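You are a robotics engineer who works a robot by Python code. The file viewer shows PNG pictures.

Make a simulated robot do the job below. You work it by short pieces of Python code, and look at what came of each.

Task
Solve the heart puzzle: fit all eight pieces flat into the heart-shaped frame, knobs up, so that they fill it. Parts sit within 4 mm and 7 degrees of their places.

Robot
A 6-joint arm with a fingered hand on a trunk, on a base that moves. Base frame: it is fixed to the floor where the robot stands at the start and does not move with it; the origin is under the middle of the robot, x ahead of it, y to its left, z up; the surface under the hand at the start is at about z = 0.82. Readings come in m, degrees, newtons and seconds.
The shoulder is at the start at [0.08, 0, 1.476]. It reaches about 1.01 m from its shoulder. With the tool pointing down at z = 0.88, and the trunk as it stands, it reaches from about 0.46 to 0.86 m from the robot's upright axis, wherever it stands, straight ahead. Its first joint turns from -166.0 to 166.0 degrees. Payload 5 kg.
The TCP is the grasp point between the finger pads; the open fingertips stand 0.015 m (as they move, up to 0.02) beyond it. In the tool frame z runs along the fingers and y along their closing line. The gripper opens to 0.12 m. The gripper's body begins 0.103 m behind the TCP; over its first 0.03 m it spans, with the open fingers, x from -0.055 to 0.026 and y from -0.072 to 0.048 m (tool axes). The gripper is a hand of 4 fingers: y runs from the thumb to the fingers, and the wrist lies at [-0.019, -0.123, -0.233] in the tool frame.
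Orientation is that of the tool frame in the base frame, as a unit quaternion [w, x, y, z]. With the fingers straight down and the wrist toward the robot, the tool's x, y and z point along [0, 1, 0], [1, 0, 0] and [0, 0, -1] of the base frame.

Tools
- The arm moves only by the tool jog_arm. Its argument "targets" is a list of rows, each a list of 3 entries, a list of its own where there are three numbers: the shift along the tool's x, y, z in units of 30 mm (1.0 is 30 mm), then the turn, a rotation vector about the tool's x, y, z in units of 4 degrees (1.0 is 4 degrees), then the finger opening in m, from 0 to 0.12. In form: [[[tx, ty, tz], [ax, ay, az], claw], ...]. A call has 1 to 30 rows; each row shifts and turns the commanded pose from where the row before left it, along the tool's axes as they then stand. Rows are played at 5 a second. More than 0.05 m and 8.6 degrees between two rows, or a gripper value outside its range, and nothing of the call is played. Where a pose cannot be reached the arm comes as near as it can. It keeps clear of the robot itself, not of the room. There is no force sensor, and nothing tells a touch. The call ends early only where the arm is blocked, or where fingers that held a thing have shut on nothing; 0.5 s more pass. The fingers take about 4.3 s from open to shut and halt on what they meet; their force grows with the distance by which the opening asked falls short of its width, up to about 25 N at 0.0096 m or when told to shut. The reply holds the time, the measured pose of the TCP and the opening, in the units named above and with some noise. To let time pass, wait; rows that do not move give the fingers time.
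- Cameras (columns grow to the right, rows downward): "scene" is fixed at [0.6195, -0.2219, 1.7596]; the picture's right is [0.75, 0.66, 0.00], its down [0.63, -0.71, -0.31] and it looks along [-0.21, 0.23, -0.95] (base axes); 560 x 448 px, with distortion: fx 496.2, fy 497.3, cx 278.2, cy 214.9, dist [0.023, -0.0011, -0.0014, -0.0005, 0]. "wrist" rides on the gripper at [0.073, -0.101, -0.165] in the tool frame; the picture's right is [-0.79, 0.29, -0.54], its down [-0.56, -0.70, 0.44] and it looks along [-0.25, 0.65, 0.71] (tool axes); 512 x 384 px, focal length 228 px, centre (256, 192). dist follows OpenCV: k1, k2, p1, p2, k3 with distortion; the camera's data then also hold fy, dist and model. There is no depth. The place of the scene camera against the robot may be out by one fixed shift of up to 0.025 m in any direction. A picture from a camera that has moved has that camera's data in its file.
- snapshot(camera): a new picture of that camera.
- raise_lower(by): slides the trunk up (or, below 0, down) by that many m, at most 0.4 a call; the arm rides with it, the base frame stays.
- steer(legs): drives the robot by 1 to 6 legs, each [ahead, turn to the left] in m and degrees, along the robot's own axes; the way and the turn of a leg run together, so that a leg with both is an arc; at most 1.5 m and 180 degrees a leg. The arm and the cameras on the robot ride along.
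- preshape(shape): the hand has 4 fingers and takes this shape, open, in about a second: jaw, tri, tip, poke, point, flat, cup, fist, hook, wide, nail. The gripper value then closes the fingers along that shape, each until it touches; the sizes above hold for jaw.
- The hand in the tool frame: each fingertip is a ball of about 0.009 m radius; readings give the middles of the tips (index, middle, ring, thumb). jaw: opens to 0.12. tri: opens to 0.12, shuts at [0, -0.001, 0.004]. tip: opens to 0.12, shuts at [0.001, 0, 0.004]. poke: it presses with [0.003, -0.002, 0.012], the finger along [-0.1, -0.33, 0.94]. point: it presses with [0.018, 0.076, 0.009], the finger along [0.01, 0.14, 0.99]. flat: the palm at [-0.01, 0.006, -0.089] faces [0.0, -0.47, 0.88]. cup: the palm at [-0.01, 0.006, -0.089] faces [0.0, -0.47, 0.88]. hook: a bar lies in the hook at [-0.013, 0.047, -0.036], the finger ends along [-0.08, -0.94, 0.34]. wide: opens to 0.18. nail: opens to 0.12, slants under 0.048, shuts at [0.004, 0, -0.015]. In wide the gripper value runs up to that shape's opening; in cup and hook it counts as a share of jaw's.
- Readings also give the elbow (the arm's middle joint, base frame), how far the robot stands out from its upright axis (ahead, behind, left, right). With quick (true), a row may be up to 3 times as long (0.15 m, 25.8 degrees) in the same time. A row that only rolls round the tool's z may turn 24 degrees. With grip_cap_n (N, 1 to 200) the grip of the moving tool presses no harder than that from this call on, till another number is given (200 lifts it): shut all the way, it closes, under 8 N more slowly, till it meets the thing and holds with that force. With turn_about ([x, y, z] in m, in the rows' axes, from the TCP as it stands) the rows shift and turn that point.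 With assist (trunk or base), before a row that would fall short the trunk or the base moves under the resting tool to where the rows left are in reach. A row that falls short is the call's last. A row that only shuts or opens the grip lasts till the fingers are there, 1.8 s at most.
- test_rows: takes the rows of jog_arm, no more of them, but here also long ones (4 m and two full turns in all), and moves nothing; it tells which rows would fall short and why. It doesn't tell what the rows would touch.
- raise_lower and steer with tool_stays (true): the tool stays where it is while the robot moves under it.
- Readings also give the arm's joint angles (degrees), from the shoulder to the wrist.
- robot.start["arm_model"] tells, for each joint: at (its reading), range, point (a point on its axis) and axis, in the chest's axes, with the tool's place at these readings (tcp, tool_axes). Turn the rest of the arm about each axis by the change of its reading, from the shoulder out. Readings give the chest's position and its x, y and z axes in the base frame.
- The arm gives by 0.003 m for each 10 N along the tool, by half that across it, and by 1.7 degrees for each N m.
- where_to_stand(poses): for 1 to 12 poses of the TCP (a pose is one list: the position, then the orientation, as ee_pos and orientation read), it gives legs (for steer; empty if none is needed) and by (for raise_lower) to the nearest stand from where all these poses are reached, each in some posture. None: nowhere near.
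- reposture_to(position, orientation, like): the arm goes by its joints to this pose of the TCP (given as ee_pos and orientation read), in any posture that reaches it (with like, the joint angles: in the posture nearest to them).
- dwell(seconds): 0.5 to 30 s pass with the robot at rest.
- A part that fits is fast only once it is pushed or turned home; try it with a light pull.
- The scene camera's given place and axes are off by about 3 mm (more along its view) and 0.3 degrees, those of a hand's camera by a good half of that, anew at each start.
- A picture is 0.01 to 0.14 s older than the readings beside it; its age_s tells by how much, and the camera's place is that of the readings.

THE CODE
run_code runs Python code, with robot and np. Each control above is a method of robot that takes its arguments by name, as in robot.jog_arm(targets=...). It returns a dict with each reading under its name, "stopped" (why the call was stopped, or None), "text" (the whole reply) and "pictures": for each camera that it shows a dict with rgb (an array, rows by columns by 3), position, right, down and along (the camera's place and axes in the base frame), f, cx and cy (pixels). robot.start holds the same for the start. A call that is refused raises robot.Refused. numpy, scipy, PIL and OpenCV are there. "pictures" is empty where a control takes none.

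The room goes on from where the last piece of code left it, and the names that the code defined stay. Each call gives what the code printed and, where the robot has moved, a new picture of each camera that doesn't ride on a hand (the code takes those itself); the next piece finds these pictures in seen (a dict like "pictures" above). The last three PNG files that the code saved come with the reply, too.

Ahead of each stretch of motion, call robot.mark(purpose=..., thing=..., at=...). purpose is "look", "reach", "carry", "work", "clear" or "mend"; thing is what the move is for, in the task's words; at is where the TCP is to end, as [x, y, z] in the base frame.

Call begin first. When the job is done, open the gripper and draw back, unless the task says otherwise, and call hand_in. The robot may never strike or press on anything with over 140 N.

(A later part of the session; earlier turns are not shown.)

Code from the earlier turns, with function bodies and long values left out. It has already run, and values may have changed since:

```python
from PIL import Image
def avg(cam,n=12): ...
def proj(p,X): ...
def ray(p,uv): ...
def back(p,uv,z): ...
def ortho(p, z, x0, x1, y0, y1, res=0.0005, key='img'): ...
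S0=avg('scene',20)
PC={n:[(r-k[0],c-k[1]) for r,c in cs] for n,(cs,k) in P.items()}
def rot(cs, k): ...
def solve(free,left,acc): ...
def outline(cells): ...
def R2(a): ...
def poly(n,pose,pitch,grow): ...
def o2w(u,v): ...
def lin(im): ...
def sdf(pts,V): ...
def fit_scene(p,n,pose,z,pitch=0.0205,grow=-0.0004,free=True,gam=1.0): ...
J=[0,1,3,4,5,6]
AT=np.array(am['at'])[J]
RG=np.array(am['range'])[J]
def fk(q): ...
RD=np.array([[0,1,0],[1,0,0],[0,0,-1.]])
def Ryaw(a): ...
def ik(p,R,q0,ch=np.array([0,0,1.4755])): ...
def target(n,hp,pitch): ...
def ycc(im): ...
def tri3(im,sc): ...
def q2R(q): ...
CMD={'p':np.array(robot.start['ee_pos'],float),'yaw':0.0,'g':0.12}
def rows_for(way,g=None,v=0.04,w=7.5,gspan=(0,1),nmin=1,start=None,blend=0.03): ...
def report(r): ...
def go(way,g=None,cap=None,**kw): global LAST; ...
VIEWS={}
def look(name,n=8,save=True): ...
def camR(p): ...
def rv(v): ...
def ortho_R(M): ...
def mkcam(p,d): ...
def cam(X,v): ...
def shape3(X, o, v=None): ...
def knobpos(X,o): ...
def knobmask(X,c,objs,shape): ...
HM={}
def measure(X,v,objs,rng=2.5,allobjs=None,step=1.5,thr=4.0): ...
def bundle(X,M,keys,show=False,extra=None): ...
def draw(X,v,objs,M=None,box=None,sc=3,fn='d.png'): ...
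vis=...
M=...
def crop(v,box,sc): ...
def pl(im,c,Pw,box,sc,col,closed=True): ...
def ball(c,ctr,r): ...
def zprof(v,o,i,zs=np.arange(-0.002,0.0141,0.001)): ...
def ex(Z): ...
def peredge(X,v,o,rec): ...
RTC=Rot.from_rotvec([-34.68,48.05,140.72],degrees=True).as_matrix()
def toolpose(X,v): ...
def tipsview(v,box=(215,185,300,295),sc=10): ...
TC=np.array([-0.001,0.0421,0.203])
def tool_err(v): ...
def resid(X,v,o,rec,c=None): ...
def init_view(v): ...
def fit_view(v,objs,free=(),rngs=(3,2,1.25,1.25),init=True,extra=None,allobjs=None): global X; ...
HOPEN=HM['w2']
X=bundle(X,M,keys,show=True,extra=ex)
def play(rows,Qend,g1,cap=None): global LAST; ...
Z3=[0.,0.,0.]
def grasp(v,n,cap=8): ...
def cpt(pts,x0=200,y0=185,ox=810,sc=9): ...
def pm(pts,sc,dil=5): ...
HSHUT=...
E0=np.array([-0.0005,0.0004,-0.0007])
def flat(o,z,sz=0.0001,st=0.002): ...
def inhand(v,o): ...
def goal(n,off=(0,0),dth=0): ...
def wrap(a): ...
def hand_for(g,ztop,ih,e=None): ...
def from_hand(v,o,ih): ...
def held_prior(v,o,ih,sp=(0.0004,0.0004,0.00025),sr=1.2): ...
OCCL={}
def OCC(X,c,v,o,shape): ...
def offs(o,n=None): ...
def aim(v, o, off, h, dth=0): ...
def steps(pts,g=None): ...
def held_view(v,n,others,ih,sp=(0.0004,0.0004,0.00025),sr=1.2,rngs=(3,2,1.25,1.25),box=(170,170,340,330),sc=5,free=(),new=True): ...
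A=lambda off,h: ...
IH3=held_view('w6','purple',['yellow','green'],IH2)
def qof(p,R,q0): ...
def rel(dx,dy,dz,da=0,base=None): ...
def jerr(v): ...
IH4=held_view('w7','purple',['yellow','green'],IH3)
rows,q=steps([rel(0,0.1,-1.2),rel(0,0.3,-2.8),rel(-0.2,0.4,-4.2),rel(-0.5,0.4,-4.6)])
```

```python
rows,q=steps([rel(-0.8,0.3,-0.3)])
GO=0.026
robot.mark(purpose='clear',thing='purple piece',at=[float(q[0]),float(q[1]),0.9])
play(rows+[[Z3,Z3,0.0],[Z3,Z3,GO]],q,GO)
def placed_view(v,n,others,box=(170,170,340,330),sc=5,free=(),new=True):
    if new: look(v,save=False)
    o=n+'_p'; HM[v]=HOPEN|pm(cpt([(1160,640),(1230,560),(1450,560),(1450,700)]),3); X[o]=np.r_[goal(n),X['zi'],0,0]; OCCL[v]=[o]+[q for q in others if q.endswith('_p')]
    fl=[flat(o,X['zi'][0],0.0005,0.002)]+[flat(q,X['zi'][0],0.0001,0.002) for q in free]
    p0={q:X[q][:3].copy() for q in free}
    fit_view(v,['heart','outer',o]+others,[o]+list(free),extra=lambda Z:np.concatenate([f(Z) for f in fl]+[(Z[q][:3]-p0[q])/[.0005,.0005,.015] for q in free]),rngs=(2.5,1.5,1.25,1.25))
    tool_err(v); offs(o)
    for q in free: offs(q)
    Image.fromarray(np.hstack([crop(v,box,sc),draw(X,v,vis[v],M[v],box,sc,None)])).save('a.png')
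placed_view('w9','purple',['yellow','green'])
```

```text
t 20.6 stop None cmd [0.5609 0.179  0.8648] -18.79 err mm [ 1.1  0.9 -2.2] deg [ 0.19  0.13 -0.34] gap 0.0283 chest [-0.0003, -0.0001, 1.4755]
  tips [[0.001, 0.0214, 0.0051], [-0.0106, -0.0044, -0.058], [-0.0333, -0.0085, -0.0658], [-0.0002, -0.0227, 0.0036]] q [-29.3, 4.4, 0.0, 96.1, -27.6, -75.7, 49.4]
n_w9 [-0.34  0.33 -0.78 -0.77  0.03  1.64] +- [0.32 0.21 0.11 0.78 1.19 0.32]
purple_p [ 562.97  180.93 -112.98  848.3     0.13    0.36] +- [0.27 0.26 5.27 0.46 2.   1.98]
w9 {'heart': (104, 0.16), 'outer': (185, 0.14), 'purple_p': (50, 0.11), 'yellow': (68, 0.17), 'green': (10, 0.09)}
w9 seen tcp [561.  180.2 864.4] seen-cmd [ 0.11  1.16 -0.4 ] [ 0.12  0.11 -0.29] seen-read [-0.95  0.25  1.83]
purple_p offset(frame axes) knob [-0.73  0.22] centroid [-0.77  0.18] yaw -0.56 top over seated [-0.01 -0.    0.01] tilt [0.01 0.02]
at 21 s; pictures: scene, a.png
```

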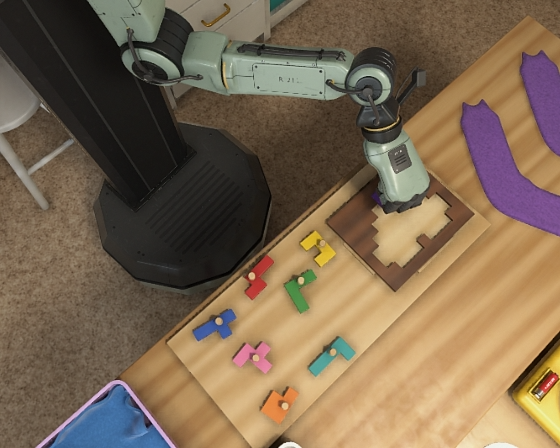

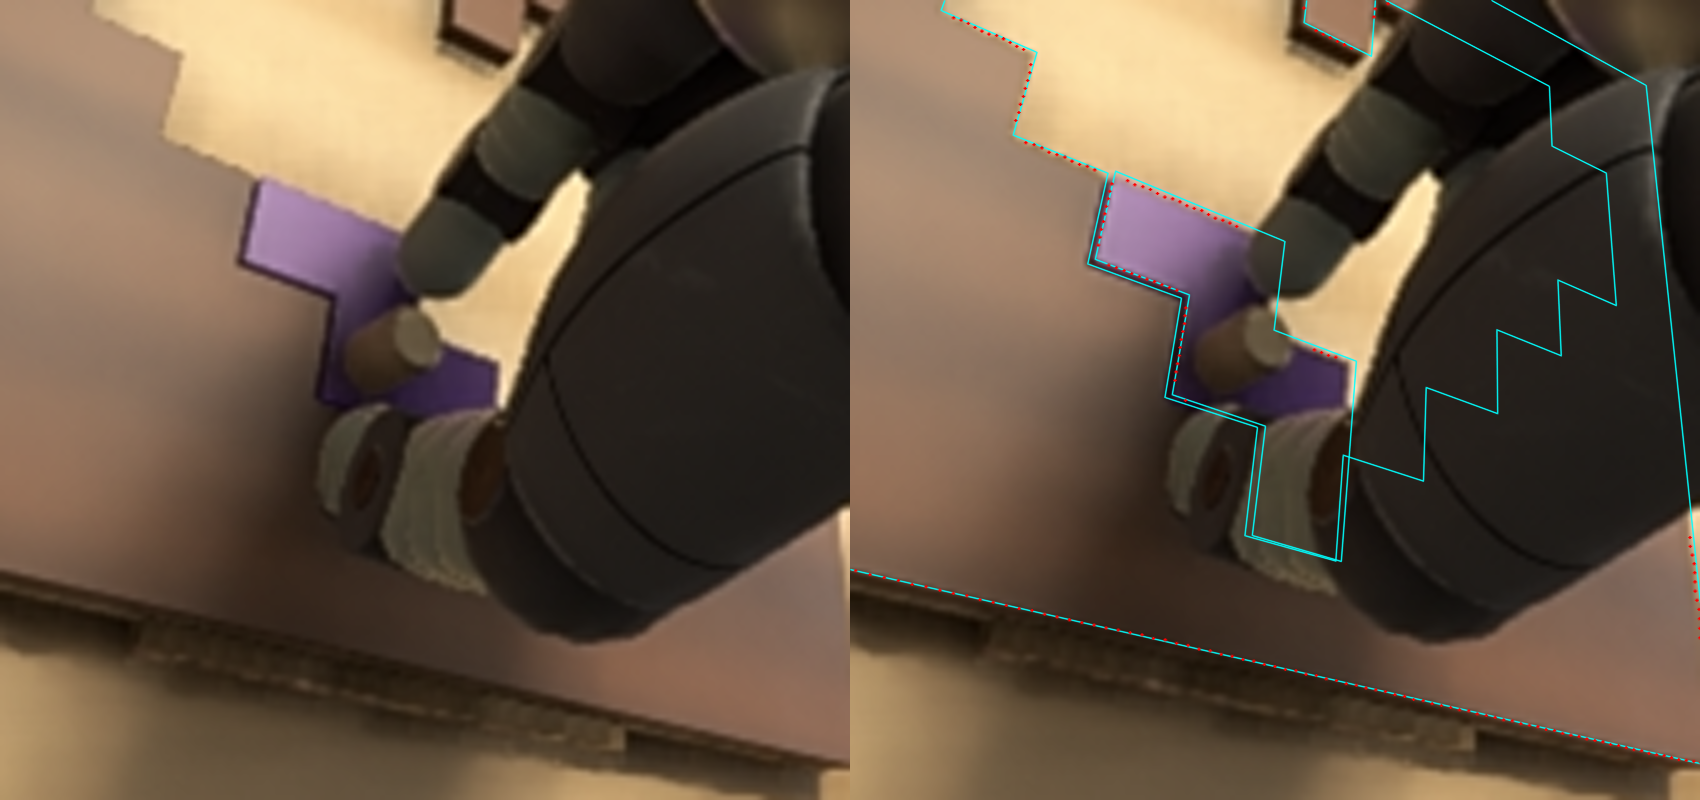

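```python
for v,uvs in (('w1',[(1142,1055),(1215,1140)]),('w2',[(1180,1100),(1195,1145)]),('w3',[(1178,900),(1270,1045),(1380,1150)]),('w0',[(795*1.5,605*1.5),(825*1.5,640*1.5)])):
    print(v,[np.round(back(cam(X,v),np.array(u)/3,0.826),3) for u in uvs])
c=cam(X,'s0'); 
for z in (0.83,0.95,1.0,1.05,1.1): print(z,np.round(back(c,np.array([220+565/8,360+655/8]),z),3),np.round(back(c,np.array([220+470/8,360+630/8]),z),3))
print(np.round(back(cam(X,'w1'),np.array([1160,855])/3,0.9),3),np.round(back(cam(X,'w2'),np.array([1197,925])/3,0.87),3))
def vis_quality(n,relyaw):
    # piece in the tool frame, camera from the mount
    Rc=RTC; pos=-Rc@TC; c={'position':RD@pos,'right':RD@Rc[:,0],'down':RD@Rc[:,1],'along':RD@Rc[:,2],'f':228.1,'cx':255.5,'cy':191.5}
    V=poly(n,np.array([0.002,0.001,np.radians(relyaw)]),0.02,-0.0005); V=np.c_[V,np.full(len(V),-0.017)]; Jm=[]
    m=HSHUT|pm(cpt([(1160,500),(1260,420),(1330,470),(1250,560)]),3)
    for a,b in zip(V,np.roll(V,-1,0)):
        L=np.linalg.norm(b-a); nw=np.cross(b-a,[0,0,1])/L
        for s in np.arange(0.002,L-0.002,0.0015):
            P_=a+(b-a)*s/L; uv=proj(c,P_)
            if m[int(round(uv[1])),int(round(uv[0]))]: continue
            Jm.append([nw[0],nw[1],np.cross(P_,nw)[2]])
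    Jm=np.array(Jm); Cv=np.linalg.inv(Jm.T@Jm+1e-9*np.eye(3))*0.0004**2; sd=np.sqrt(np.diag(Cv))
    return len(Jm),round(max(sd[:2])*1000,2),round(np.degrees(sd[2]),2)
def q_at(p,yaw,chz=1.4755):
    ch=np.array([0,0,chz]); q,e=ik(np.array(p),Ryaw(0),AT,ch)
    for a in np.linspace(0,yaw,max(2,int(abs(yaw)/15)+1))[1:]: q,e=ik(np.array(p),Ryaw(a),q,ch)
    return q
order=['purple','red','pink','green','yellow','blue','teal','orange']
def options(n,placed,cands):
    g=goal(n); d=wrap(np.degrees(g[2]-X[n][2])); print(n,'turn',round(d,1))
    for a in cands:
        pk=wrap(a-d+3)
        if abs(pk)>125: continue
        q1=q_at([*X[n][:2],0.86],pk); q2=q_at([*g[:2],0.905],a); q3=q_at([*X[n][:2],0.905],pk)
        mg=min(np.minimum(q-RG[:,0],RG[:,1]-q).min() for q in (q1,q2,q3))
        u=np.array([np.cos(np.radians(a)),np.sin(np.radians(a))])
        cl=[min(np.linalg.norm(g[:2]+u*s-goal(m)[:2]) for m in placed for s in ss)-0.006 for ss in ((0.012,0.016,0.021),(-0.015,-0.02,-0.025,-0.03))]
        print('  place',a,'pick',round(pk),'margin',round(mg),'q6',round(q1[4]),round(q2[4]),'room index/thumb',np.round(np.array(cl)*1000),'view',vis_quality(n,np.degrees(g[2])-a))
for i,n in enumerate(order):
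    if i: options(n,order[:i],range(-120,121,15))
```

```text
oat64(0.19))
  place -45 pick 52 margin 13 q6 -96 -93 room index/thumb [34. -3.] view (64, np.float64(0.12), np.float64(0.21))
  place -30 pick 67 margin 5 q6 -104 -85 room index/thumb [34.  4.] view (58, np.float64(0.13), np.float64(0.21))
  place -15 pick 82 margin -2 q6 -111 -78 room index/thumb [33. 11.] view (56, np.float64(0.1), np.float64(0.17))
  place 0 pick 97 margin -8 q6 -117 -73 room index/thumb [31. 16.] view (47, np.float64(0.12), np.float64(0.15))
  place 15 pick 112 margin -13 q6 -122 -71 room index/thumb [29. 20.] view (47, np.float64(0.11), np.float64(0.18))
pink turn 82.4
  place -45 pick -124 margin 4 q6 -105 -91 room index/thumb [50. 15.] view (55, np.float64(0.09), np.float64(0.27))
  place -30 pick -109 margin 10 q6 -99 -83 room index/thumb [49. 23.] view (60, np.float64(0.09), np.float64(0.27))
  place -15 pick -94 margin 18 q6 -91 -76 room index/thumb [47. 30.] view (60, np.float64(0.09), np.float64(0.27))
  place 0 pick -79 margin 26 q6 -83 -72 room index/thumb [44. 36.] view (63, np.float64(0.09), np.float64(0.22))
  place 15 pick -64 margin 34 q6 -75 -71 room index/thumb [41. 40.] view (64, np.float64(0.09), np.float64(0.2))
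  place 30 pick -49 margin 40 q6 -68 -73 room index/thumb [38. 43.] view (57, np.float64(0.11), np.float64(0.26))
  place 45 pick -34 margin 37 q6 -64 -78 room index/thumb [35. 47.] view (61, np.float64(0.1), np.float64(0.24))
  place 60 pick -19 margin 30 q6 -63 -85 room index/thumb [29. 49.] view (70, np.float64(0.08), np.float64(0.2))
  place 75 pick -4 margin 23 q6 -67 -92 room index/thumb [24. 52.] view (83, np.float64(0.07), np.float64(0.15))
  place 90 pick 11 margin 17 q6 -73 -98 room index/thumb [20. 53.] view (76, np.float64(0.08), np.float64(0.17))
  place 105 pick 26 margin 11 q6 -80 -104 room index/thumb [18. 54.] view (82, np.float64(0.07), np.float64(0.15))
  place 120 pick 41 margin 6 q6 -87 -109 room index/thumb [18. 54.] view (81, np.float64(0.07), np.float64(0.17))
green turn -167.7
  place -120 pick 51 margin 8 q6 -88 -107 room index/thumb [49. 62.] view (47, np.float64(0.09), np.float64(0.26))
  place -105 pick 66 margin 7 q6 -96 -108 room index/thumb [53. 58.] view (76, np.float64(0.08), np.float64(0.16))
  place -90 pick 81 margin 7 q6 -103 -105 room index/thumb [56. 54.] view (73, np.float64(0.09), np.float64(0.18))
  place -75 pick 96 margin 0 q6 -109 -100 room index/thumb [59. 50.] view (86, np.float64(0.08), np.float64(0.15))
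  place -60 pick 111 margin -5 q6 -114 -93 room index/thumb [62. 43.] view (88, np.float64(0.1), np.float64(0.17))
  place 75 pick -114 margin -4 q6 -113 -88 room index/thumb [57. 54.] view (99, np.float64(0.08), np.float64(0.15))
  place 90 pick -99 margin 3 q6 -106 -94 room index/thumb [54. 57.] view (96, np.float64(0.09), np.float64(0.15))
  place 105 pick -84 margin 11 q6 -99 -98 room index/thumb [50. 61.] view (97, np.float64(0.08), np.float64(0.14))
  place 120 pick -69 margin 15 q6 -90 -100 room index/thumb [45. 64.] view (86, np.float64(0.08), np.float64(0.14))
yellow turn -87.6
  place -120 pick -29 margin 1 q6 -72 -114 room index/thumb [34.  4.] view (56, np.float64(0.08), np.float64(0.23))
  place -105 pick -14 margin 3 q6 -66 -112 room index/thumb [33. 11.] view (67, np.float64(0.08), np.float64(0.19))
  place -90 pick 1 margin 7 q6 -64 -108 room index/thumb [31. 16.] view (64, np.float64(0.08), np.float64(0.24))
  place -75 pick 16 margin 13 q6 -67 -102 room index/thumb [29. 20.] view (62, np.float64(0.1), np.float64(0.3))
  place -60 pick 31 margin 20 q6 -73 -95 room index/thumb [26. 17.] view (62, np.float64(0.11), np.float64(0.31))
  place -45 pick 46 margin 28 q6 -81 -87 room index/thumb [24. 11.] view (63, np.float64(0.1), np.float64(0.28))
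  place -30 pick 61 margin 20 q6 -89 -80 room index/thumb [20.  9.] view (64, np.float64(0.09), np.float64(0.2))
  place -15 pick 76 margin 12 q6 -97 -73 room index/thumb [17. 12.] view (73, np.float64(0.08), np.float64(0.19))
  place 0 pick 91 margin 5 q6 -104 -70 room index/thumb [12. 19.] view (80, np.float64(0.07), np.float64(0.18))
  place 15 pick 106 margin -1 q6 -110 -70 room index/thumb [ 7. 27.] view (84, np.float64(0.08), np.float64(0.18))
  place 30 pick 121 margin -7 q6 -115 -73 room index/thumb [ 2. 34.] view (88, np.float64(0.08), np.float64(0.18))
blue turn -78.8
  place -120 pick -38 margin 10 q6 -64 -101 room index/thumb [44. 68.] view (59, np.float64(0.09), np.float64(0.18))
  place -105 pick -23 margin 7 q6 -65 -108 room index/thumb [40. 65.] view (48, np.float64(0.15), np.float64(0.38))
  place -90 pick -8 margin 8 q6 -69 -107 room index/thumb [37. 62.] view (38, np.float64(0.19), np.float64(0.54))
  place -75 pick 7 margin 13 q6 -76 -102 room index/thumb [36. 58.] view (55, np.float64(0.09), np.float64(0.14))
  place -60 pick 22 margin 19 q6 -84 -96 room index/thumb [38. 54.] view (65, np.float64(0.08), np.float64(0.14))
  place -45 pick 37 margin 17 q6 -92 -89 room index/thumb [41. 48.] view (70, np.float64(0.08), np.float64(0.12))
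  place -30 pick 52 margin 10 q6 -100 -82 room index/thumb [45. 40.] view (74, np.float64(0.08), np.float64(0.12))
  place -15 pick 67 margin 3 q6 -106 -75 room index/thumb [51. 33.] view (77, np.float64(0.11), np.float64(0.13))
  place 0 pick 82 margin -3 q6 -112 -70 room index/thumb [56. 29.] view (67, np.float64(0.13), np.float64(0.16))
  place 15 pick 97 margin -8 q6 -117 -68 room index/thumb [59. 27.] view (70, np.float64(0.12), np.float64(0.15))
  place 30 pick 112 margin -12 q6 -120 -69 room index/thumb [62. 30.] view (71, np.float64(0.11), np.float64(0.22))
teal turn 89.3
  place -30 pick -116 margin 9 q6 -98 -84 room index/thumb [ 5. 37.] view (95, np.float64(0.07), np.float64(0.13))
  place -15 pick -101 margin 14 q6 -94 -77 room index/thumb [11. 33.] view (91, np.float64(0.07), np.float64(0.13))
  place 0 pick -86 margin 20 q6 -89 -71 room index/thumb [16. 29.] view (74, np.float64(0.08), np.float64(0.14))
  place 15 pick -71 margin 28 q6 -81 -69 room index/thumb [20. 26.] view (70, np.float64(0.08), np.float64(0.17))
  place 30 pick -56 margin 35 q6 -74 -69 room index/thumb [23. 21.] view (60, np.float64(0.13), np.float64(0.31))
  place 45 pick -41 margin 41 q6 -67 -73 room index/thumb [26. 21.] view (62, np.float64(0.11), np.float64(0.24))
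  place 60 pick -26 margin 36 q6 -62 -79 room index/thumb [28. 21.] view (69, np.float64(0.08), np.float64(0.18))
  place 75 pick -11 margin 30 q6 -60 -85 room index/thumb [31. 17.] view (61, np.float64(0.14), np.float64(0.34))
  place 90 pick 4 margin 24 q6 -62 -91 room index/thumb [32. 12.] view (59, np.float64(0.13), np.float64(0.35))
  place 105 pick 19 margin 18 q6 -67 -97 room index/thumb [34.  6.] view (59, np.float64(0.08), np.float64(0.14))
  place 120 pick 34 margin 14 q6 -73 -101 room index/thumb [34. -1.] view (66, np.float64(0.07), np.float64(0.14))
orange turn -103.8
  place -120 pick -13 margin 10 q6 -59 -100 room index/thumb [ 5. 37.] view (63, np.float64(0.1), np.float64(0.2))
  place -105 pick 2 margin 12 q6 -63 -98 room index/thumb [11. 35.] view (73, np.float64(0.09), np.float64(0.18))
  place -90 pick 17 margin 11 q6 -68 -104 room index/thumb [13. 33.] view (76, np.float64(0.08), np.float64(0.18))
  place -75 pick 32 margin 14 q6 -74 -101 room index/thumb [16. 31.] view (77, np.float64(0.07), np.float64(0.18))
  place -60 pick 47 margin 19 q6 -78 -96 room index/thumb [20. 28.] view (78, np.float64(0.07), np.float64(0.18))
  place -45 pick 62 margin 19 q6 -78 -89 room index/thumb [25. 25.] view (77, np.float64(0.07), np.float64(0.19))
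  place -30 pick 77 margin 10 q6 -79 -82 room index/thumb [28. 21.] view (78, np.float64(0.07), np.float64(0.19))
  place -15 pick 92 margin 10 q6 -83 -75 room index/thumb [31. 17.] view (75, np.float64(0.08), np.float64(0.19))
  place 0 pick 107 margin 10 q6 -87 -70 room index/thumb [32. 12.] view (64, np.float64(0.09), np.float64(0.25))
  place 15 pick 122 margin 10 q6 -90 -67 room index/thumb [34.  6.] view (69, np.float64(0.09), np.float64(0.2))
at 21 s; pictures: none, as the robot has not moved
```

```python
for v,uvs in (('w1',[(1142,1055),(1215,1140)]),('w2',[(1180,1100),(1195,1145)]),('w3',[(1178,900),(1270,1045),(1380,1150)]),('w0',[(795*1.5,605*1.5),(825*1.5,640*1.5)])):
    print(v,[np.round(back(cam(X,v),np.array(u)/3,0.826),3) for u in uvs])
c=cam(X,'s0'); 
for z in (0.83,0.95,1.0,1.05,1.1): print(z,np.round(back(c,np.array([220+565/8,360+655/8]),z),3),np.round(back(c,np.array([220+470/8,360+630/8]),z),3))
options('red',['purple'],range(-135,-70,8))
```

```text
w1 [array([ 0.695, -0.274,  0.826]), array([ 0.684, -0.341,  0.826])]
w2 [array([ 0.694, -0.268,  0.826]), array([ 0.684, -0.279,  0.826])]
w3 [array([ 0.71 , -0.269,  0.826]), array([ 0.685, -0.337,  0.826]), array([ 0.688, -0.42 ,  0.826])]
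w0 [array([ 0.721, -0.274,  0.826]), array([ 0.698, -0.34 ,  0.826])]
0.83 [ 0.702 -0.277  0.83 ] [ 0.684 -0.287  0.83 ]
0.95 [ 0.692 -0.27   0.95 ] [ 0.676 -0.279  0.95 ]
1.0 [ 0.687 -0.267  1.   ] [ 0.672 -0.275  1.   ]
1.05 [ 0.683 -0.264  1.05 ] [ 0.669 -0.272  1.05 ]
1.1 [ 0.679 -0.261  1.1  ] [ 0.666 -0.268  1.1  ]
red turn -94.0
  place -135 pick -38 margin -7 q6 -67 -122 room index/thumb [26. 25.] view (83, np.float64(0.09), np.float64(0.15))
  place -127 pick -30 margin -7 q6 -64 -122 room index/thumb [27. 23.] view (84, np.float64(0.09), np.float64(0.16))
  place -119 pick -22 margin -6 q6 -63 -121 room index/thumb [29. 21.] view (87, np.float64(0.09), np.float64(0.15))
  place -111 pick -14 margin -5 q6 -64 -120 room index/thumb [30. 19.] view (86, np.float64(0.09), np.float64(0.16))
  place -103 pick -6 margin -3 q6 -65 -118 room index/thumb [31. 16.] view (76, np.float64(0.13), np.float64(0.22))
  place -95 pick 2 margin -1 q6 -68 -116 room index/thumb [32. 14.] view (74, np.float64(0.11), np.float64(0.19))
  place -87 pick 10 margin 2 q6 -72 -113 room index/thumb [33. 11.] view (68, np.float64(0.13), np.float64(0.18))
  place -79 pick 18 margin 5 q6 -77 -110 room index/thumb [33.  7.] view (70, np.float64(0.13), np.float64(0.18))
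  place -71 pick 26 margin 8 q6 -81 -107 room index/thumb [34.  4.] view (68, np.float64(0.12), np.float64(0.19))
at 21 s; pictures: none, as the robot has not moved
```

```python
plan={'red':-106,'pink':15,'green':-88,'yellow':-62,'blue':-50,'teal':15,'orange':-55}
for chz in (1.4755,1.50,1.52,1.54):
    print(chz)
    for n,a in plan.items():
        g=goal(n); d=wrap(np.degrees(g[2]-X[n][2])); pk=wrap(a-d+3)
        q1=q_at([*X[n][:2],0.86],pk,chz); q2=q_at([*g[:2],0.905],a,chz); q3=q_at([*g[:2],0.864],a,chz)
        print('  ',n,round(pk),np.round(q1),np.round(q2),np.round(q3))
```

```text
1.4755
   red -9 [ 24. -13. 114.  10. -65. -16.] [ -29.   32.   63.  -29. -119.  126.] [ -29.   32.   55.  -28. -112.  130.]
   pink -64 [ 15.   7.  92. -28. -75.  51.] [ -9.   5. 103.   4. -71.  -6.] [ -9.   4.  97.   4. -64.  -6.]
   green 83 [  22.   17.   79.   37. -103.  -98.] [ -23.   34.   59.  -36. -105.  105.] [-23.  35.  50. -35. -98. 110.]
   yellow 29 [ 10.  -4. 105.  23. -72. -40.] [-22.  20.  82. -37. -96.  78.] [-22.  20.  75. -37. -90.  82.]
   blue 32 [ 44.   6.  94.  36. -90. -73.] [-28.  23.  78. -36. -91.  75.] [-28.  23.  71. -36. -86.  79.]
   teal -71 [  1.  21.  73. -35. -81.  72.] [-18.  11.  94.  -2. -69.   4.] [-18.  11.  88.  -2. -62.   4.]
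   orange 52 [ 34.  41.  39.  38. -79. -93.] [-32.  28.  69. -37. -94.  83.] [-32.  28.  61. -37. -88.  88.]
1.5
   red -9 [ 24. -14. 110.  10. -60. -17.] [ -29.   32.   58.  -28. -115.  128.] [ -29.   34.   48.  -27. -108.  132.]
   pink -64 [ 15.   7.  88. -29. -71.  53.] [ -9.   4.  99.   4. -67.  -6.] [ -9.   4.  93.   4. -60.  -7.]
   green 83 [  22.   17.   74.   36. -100. -101.] [ -23.   34.   54.  -35. -101.  108.] [-23.  36.  43. -34. -94. 113.]
   yellow 29 [ 10.  -4. 101.  24. -68. -42.] [-22.  20.  78. -37. -92.  80.] [-22.  20.  71. -37. -87.  85.]
   blue 32 [ 44.   6.  90.  36. -86. -76.] [-28.  23.  74. -36. -88.  77.] [-28.  23.  66. -36. -82.  81.]
   teal -71 [  1.  21.  68. -35. -78.  74.] [-18.  11.  91.  -2. -65.   4.] [-18.  11.  84.  -2. -58.   4.]
   orange 52 [ 34.  44.  28.  39. -73. -98.] [-32.  28.  65. -37. -91.  86.] [-32.  29.  56. -37. -84.  91.]
1.52
   red -9 [ 24. -13. 106.  11. -57. -18.] [ -29.   33.   54.  -27. -112.  130.] [ -29.   35.   42.  -26. -104.  134.]
   pink -64 [ 15.   7.  84. -29. -68.  54.] [ -9.   4.  96.   4. -63.  -6.] [ -9.   4.  89.   4. -56.  -7.]
   green 83 [  22.   17.   71.   36.  -97. -103.] [-23.  35.  49. -35. -98. 110.] [-23.  38.  36. -34. -90. 116.]
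   yellow 29 [ 10.  -4.  98.  24. -65. -43.] [-22.  20.  74. -37. -90.  82.] [-22.  21.  66. -37. -84.  87.]
   blue 32 [ 44.   6.  86.  36. -83. -78.] [-28.  23.  70. -36. -85.  79.] [-28.  24.  62. -37. -79.  83.]
   teal -71 [  1.  22.  64. -36. -75.  76.] [-18.  11.  88.  -2. -61.   4.] [-18.  11.  81.  -3. -54.   4.]
   orange 52 [  34.   50.   12.   41.  -65. -105.] [-32.  29.  61. -37. -88.  88.] [-32.  30.  51. -37. -81.  93.]
1.54
   red -9 [ 24. -13. 103.  11. -54. -19.] [ -29.   34.   49.  -27. -108.  132.] [-29.  37.  34. -26. -99. 137.]
   pink -64 [ 15.   8.  80. -30. -65.  56.] [ -9.   4.  93.   4. -60.  -6.] [ -9.   4.  85.   4. -53.  -7.]
   green 83 [  22.   18.   66.   36.  -94. -105.] [-23.  36.  44. -34. -94. 113.] [-23.  42.  25. -34. -84. 120.]
   yellow 29 [ 10.  -4.  94.  25. -62. -45.] [-22.  20.  71. -37. -87.  85.] [-22.  21.  62. -37. -81.  89.]
   blue 32 [ 44.   6.  82.  36. -81. -80.] [-28.  23.  66. -36. -83.  81.] [-28.  24.  57. -37. -76.  86.]
   teal -71 [  1.  23.  59. -37. -72.  79.] [-18.  11.  84.  -2. -58.   4.] [-18.  11.  77.  -3. -51.   4.]
   orange 52 [  34.   49.   12.   42.  -62. -106.] [-32.  29.  56. -37. -85.  90.] [-32.  32.  45. -38. -78.  96.]
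at 21 s; pictures: none, as the robot has not moved
```

```python
def scene_check(names,tag='sx',placed=()):
    VIEWS[tag]=avg('scene',3); c=cam(X,tag); out={}
    for n in names:
        pts=np.array([(-r,-c_) for r,c_ in PC[n] if (r,c_)!=(0,0)])*0.02@R2(X[n][2]).T+X[n][:2]
        uv=np.round(proj(c,np.c_[pts,np.full(4,X['zp'][0])])).astype(int)
        a=VIEWS[tag]['img'][uv[:,1],uv[:,0]]; b=COL[n]
        out[n]=int((np.abs(a/a.sum(1,keepdims=True)-b/b.sum()).sum(1)<0.12).sum())
    print('cells still in place (of 4):',out)
COL={}
for n in order[1:]:
    pts=np.array([(-r,-c_) for r,c_ in PC[n] if (r,c_)!=(0,0)])*0.02@R2(X[n][2]).T+X[n][:2]
    uv=np.round(proj(cam(X,'s0'),np.c_[pts,np.full(4,X['zp'][0])])).astype(int); COL[n]=np.median(S0['img'][uv[:,1],uv[:,0]],0)
scene_check(order[1:])
GP=np.array([0.0014,0.0010,0.0165])
r=robot.raise_lower(by=0.04); CMD['p']=CMD['p']+[0,0,0.04]; LAST=r; report(r)
def reach(n,yaw,zc=0.9,up=0.003):
    t=knobpos(X,n)-Ryaw(yaw)@GP-E0; c0=CMD['p']
    robot.mark(purpose='reach',thing=n+' piece',at=[float(x) for x in t])
    way=[(c0[0],c0[1],zc+0.003,CMD['yaw'])] if c0[2]<zc-0.005 else []
    return go(way+[(t[0],t[1],zc-0.003,yaw),(t[0],t[1],t[2]+up,yaw)],v=0.03,blend=0.014)
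r=reach('red',-7)
p=look('r1')
```

```text
cells still in place (of 4): {'red': 4, 'pink': 4, 'green': 4, 'yellow': 4, 'blue': 4, 'teal': 4, 'orange': 4}
t 21.6 stop None cmd [0.5609 0.179  0.9048] -18.79 err mm [-0.6  0.  -2.1] deg [ 0.09  0.07 -0.34] gap 0.0264 chest [-0.0001, -0.0001, 1.5147]
  tips [[0.001, 0.0214, 0.0051], [-0.0116, -0.0043, -0.0562], [-0.0324, -0.0078, -0.0665], [-0.0004, -0.0237, 0.0046]] q [-29.3, 4.3, 0.0, 96.0, -27.6, -75.6, 49.5]
t 24.7 stop None cmd [ 0.4638 -0.1175  0.8622] -7.0 err mm [-1.1 -0.4 -3.1] deg [ 0.08 -0.09 -0.22] gap 0.0264 chest [-0.0002, -0.0005, 1.5146]
  tips [[0.001, 0.0214, 0.0051], [-0.0116, -0.0043, -0.0562], [-0.0324, -0.0078, -0.0665], [-0.0004, -0.0237, 0.0046]] q [25.3, -13.5, 0.0, 107.0, 12.7, -58.4, -21.3]
at 25 s; pictures: scene, w.png
```

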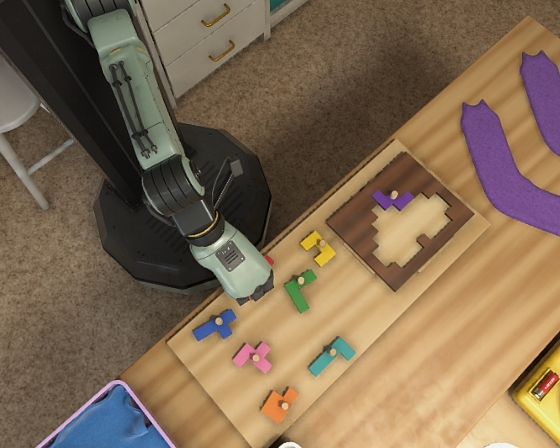

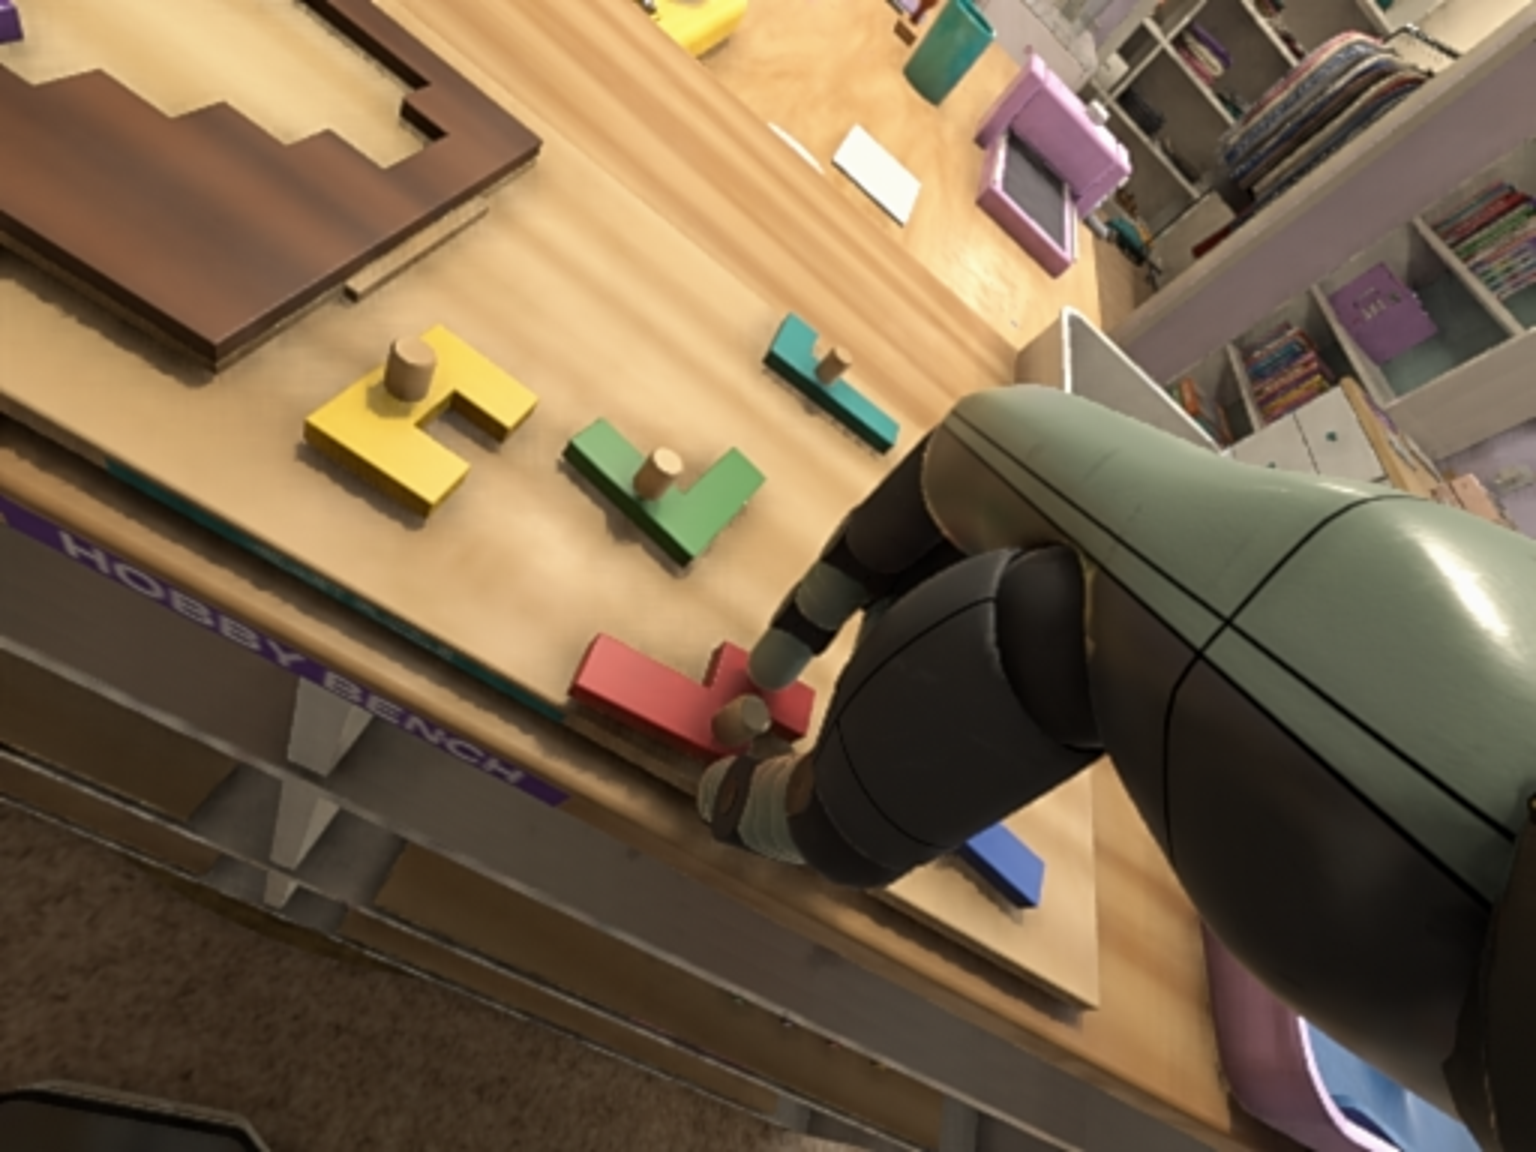

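```python
def pick_view(v,n,others,free=(),new=False,box=(170,170,340,330),sc=5):
    if new: look(v,save=False)
    HM[v]=HOPEN; OCCL[v]=[q for q in others if q.endswith('_p')]; fr=[n]+list(free); p0={q:X[q].copy() for q in fr}
    fit_view(v,[n]+others,fr,extra=lambda Z:np.concatenate([(Z[q]-p0[q])/[.0007,.0007,.015] for q in fr]))
    for q in fr: print(q,'changed by',np.round((X[q]-p0[q])*[1000,1000,57.3],2))
    tool_err(v); p,R=toolpose(X,v); print('knob base in tool',np.round(R.T@(knobpos(X,n)-p)*1000,2)); jerr(v)
    Image.fromarray(np.hstack([crop(v,box,sc),draw(X,v,vis[v],M[v],box,sc,None)])).save('a.png')
pick_view('r1','red',['heart','outer','yellow','green','teal','blue'],free=['blue'])
```

```text
n_r1 [-0.39  1.08 -0.71  0.68 -0.17  2.16] +- [0.22 0.14 0.18 0.61 0.7  0.38]
red [ 464.55 -116.3   -37.75] +- [0.12 0.14 3.15]
blue [ 475.39 -214.43 -302.11] +- [0.33 0.35 9.17]
r1 {'red': (80, 0.14), 'heart': (125, 0.19), 'outer': (138, 0.15), 'yellow': (122, 0.19), 'green': (87, 0.39), 'teal': (48, 0.15), 'blue': (33, 0.07)}
red changed by [ 0.13 -0.43 -0.26]
blue changed by [-0.39  0.09 -0.23]
r1 seen tcp [ 462.1 -117.9  861.4] seen-cmd [-1.68 -0.41 -0.77] [ 0.   -0.15 -0.14] seen-read [-0.63 -0.05  2.31]
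knob base in tool [ 1.93  2.2  19.44]
r1 qcmd [ 25.12 -13.2  107.3   12.59 -59.12 -21.19] seen-cmd [ 0.22 -0.28  0.05  0.16  0.34 -0.18] read-cmd [ 0.18 -0.3  -0.3   0.11  0.72 -0.11]
at 25 s; pictures: a.png
```

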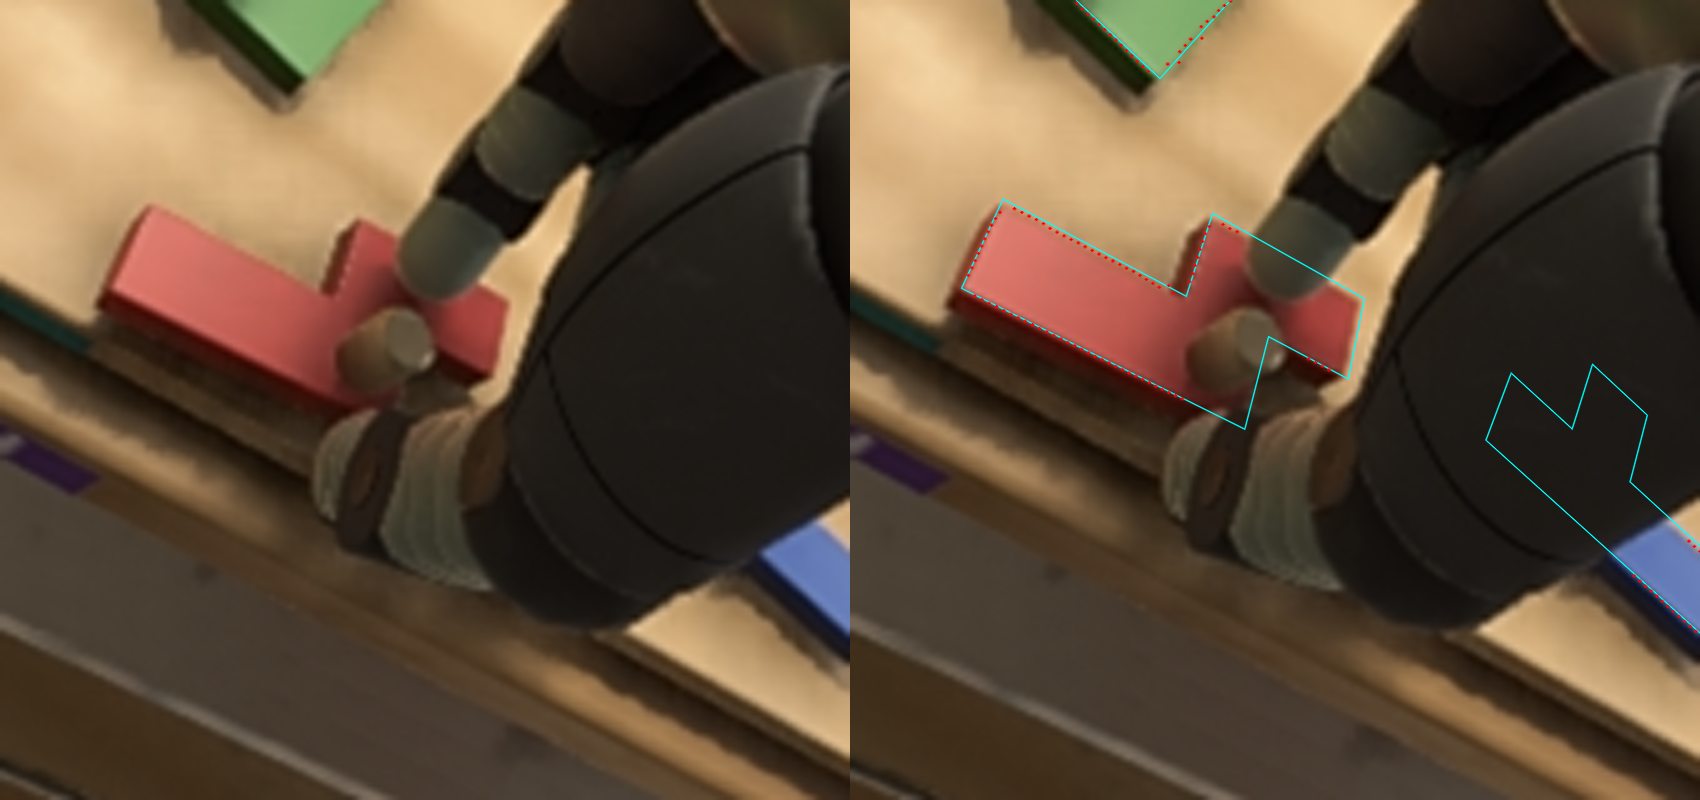

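```python
GP=np.array([0.0014,0.0016,0.0165])
def grasp(v,n,cap=8):
    p,R=toolpose(X,v); d=knobpos(X,n)-(p+R@GP); print('corr',np.round(d*1000,2))
    rows,Q,_=rows_for([(*(CMD['p']+d),CMD['yaw'])],v=0.01)
    return play(rows+[[Z3,Z3,0.0]],Q[-1],0.0,cap)
def grip_view(v,n,others,box=(170,170,340,330),sc=5,new=True,d0=3):
    if new: look(v,save=False)
    HM[v]=HSHUT; o=n+'_g'; OCCL[v]=[q for q in others if q.endswith('_p')]
    X[o]=np.r_[X[n],X['zp'],0,0]; X[o][2]+=np.radians(d0)
    fit_view(v,[o]+others,[o],extra=flat(o,X['zp'][0]),rngs=(4,3,2,1.25,1.25)); print('moved on closing',np.round((X[o][:3]-X[n])*[1000,1000,57.3],2))
    tool_err(v); jerr(v)
    Image.fromarray(np.hstack([crop(v,box,sc),draw(X,v,vis[v],M[v],box,sc,None)])).save('a.png'); return inhand(v,o)
grasp('r1','red')
IH=grip_view('r2','red',['heart','outer','yellow','green','teal','blue'])
```

```text
corr [ 0.67  0.46 -2.94]
t 26.6 stop None cmd [ 0.4644 -0.1171  0.8592] -7.0 err mm [-2.   0.7 -1.7] deg [-0.01 -0.16 -0.22] gap 0.0075 chest [-0.0005, -0.0004, 1.5146]
  tips [[0.0012, 0.0135, 0.0054], [-0.0117, -0.0042, -0.062], [-0.0333, -0.0087, -0.0721], [-0.0002, -0.0124, 0.0032]] q [25.1, -13.4, 0.0, 106.5, 12.6, -57.8, -21.2]
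n_r2 [0.04 1.43 0.01 0.26 1.99 1.86] +- [0.2  0.12 0.13 0.5  0.67 0.24]
red_g [ 464.08 -115.84  -18.45  841.98    0.12    0.07] +- [0.16 0.13 4.33 0.1  1.98 1.95]
r2 {'red_g': (75, 0.18), 'heart': (125, 0.24), 'outer': (136, 0.18), 'yellow': (125, 0.21), 'green': (88, 0.4), 'teal': (48, 0.19), 'blue': (45, 0.08)}
moved on closing [-0.47  0.46  1.11]
r2 seen tcp [ 462.6 -117.2  859. ] seen-cmd [-1.79 -0.16 -0.22] [-0.06 -0.25 -0.18] seen-read [ 0.24 -0.84  1.53]
r2 qcmd [ 24.98 -13.12 106.74  12.57 -58.62 -21.15] seen-cmd [ 0.15 -0.38  0.19  0.09  0.43 -0.08] read-cmd [ 0.12 -0.28 -0.24  0.03  0.82 -0.05]
red_g in tool [ 1.58  1.18 17.05] normal [-0.03  0.26] yaw 6.12
at 27 s; pictures: scene, a.png
```

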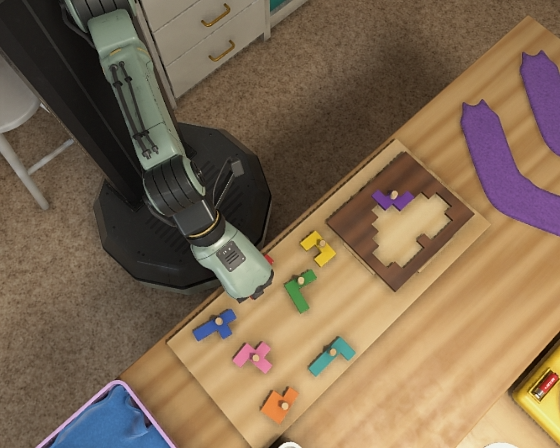

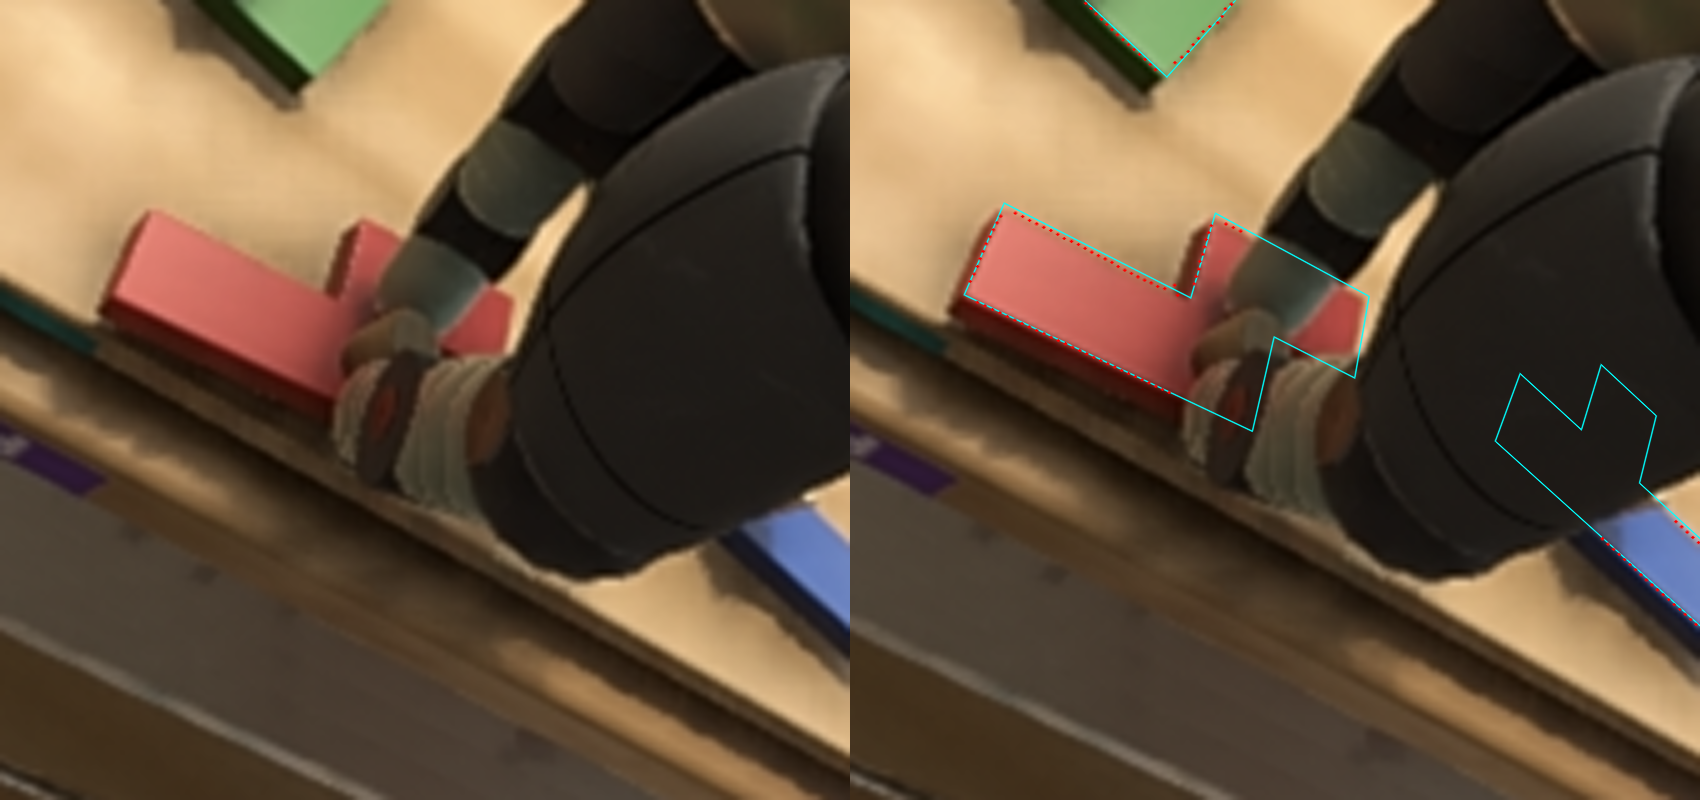

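```python
def carry(n,ih,off,h=12.5,zc=0.902,via=(),e=None):
    hp,hy=hand_for(goal(n,off),X['zi'][0]+h/1000,ih,e); c0=CMD['p']; y0=CMD['yaw']; print(hp,hy)
    way=[(c0[0],c0[1],zc,y0),*via,(hp[0],hp[1],zc,hy),(*hp,hy)]
    rows,Q,_=rows_for(way,v=0.028,blend=0.012)
    t=robot.test_rows(targets=rows)['text']; print(len(rows),t.split('\n')[0]); assert t.startswith('every row'),t
    robot.mark(purpose='carry',thing=n+' piece',at=[float(hp[0]),float(hp[1]),float(hp[2]-h/1000)])
    return play(rows,Q[-1],0.0)
carry('red',IH,(1.0,0.3))
look('r3')
IH2=held_view('r3','red',['purple_p','yellow','green','teal'],IH,new=False); jerr('r3');
```

```text
[0.58172206 0.15995611 0.87855256] -101.90430572977874
19 every row is in reach
t 30.9 stop None cmd [0.5817 0.16   0.8786] -101.9 err mm [ 0.3  1.  -2.1] deg [0.01 0.11 0.2 ] gap 0.0074 chest [-0.0, 0.0001, 1.5146]
  tips [[0.0028, 0.0129, 0.0054], [-0.0122, -0.0019, -0.0687], [-0.0327, -0.0038, -0.0776], [0.0009, -0.0137, 0.003]] q [-29.3, 32.4, 0.0, 50.1, -28.2, -106.8, 128.6]
n_r3 [-2.44 -0.04 -1.55  0.06  0.84  1.18] +- [0.2  0.13 0.06 0.48 0.75 0.58]
red_h [  584.15   159.59 -1655.2    860.16    41.28     7.33] +- [ 0.32  0.18  9.06  0.25  8.17 15.76]
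r3 {'heart': (218, 0.22), 'outer': (246, 0.41), 'red_h': (64, 0.2), 'purple_p': (58, 0.59), 'yellow': (24, 0.08), 'green': (37, 0.13), 'teal': (23, 0.33)}
r3 seen tcp [582.5 160.8 877.3] seen-cmd [ 0.79  0.85 -1.28] [-0.07  0.19  0.2 ] seen-read [ 0.51 -0.2   0.78]
red_h in tool [ 1.9   0.83 17.11] normal [0.72 2.34] yaw 6.86
red_h offset(frame axes) knob [2.43 1.54] centroid [2.58 1.69] yaw 1.08 top over seated [10.56 11.86 12.36] tilt [2.37 0.42]
r3 qcmd [ -29.22   32.15   50.98  -28.35 -107.32  128.44] seen-cmd [-0.05  0.42 -0.98  0.02  0.39  0.03] read-cmd [-0.08  0.25 -0.88  0.15  0.52  0.16]
at 31 s; pictures: scene, w.png, a.png
```

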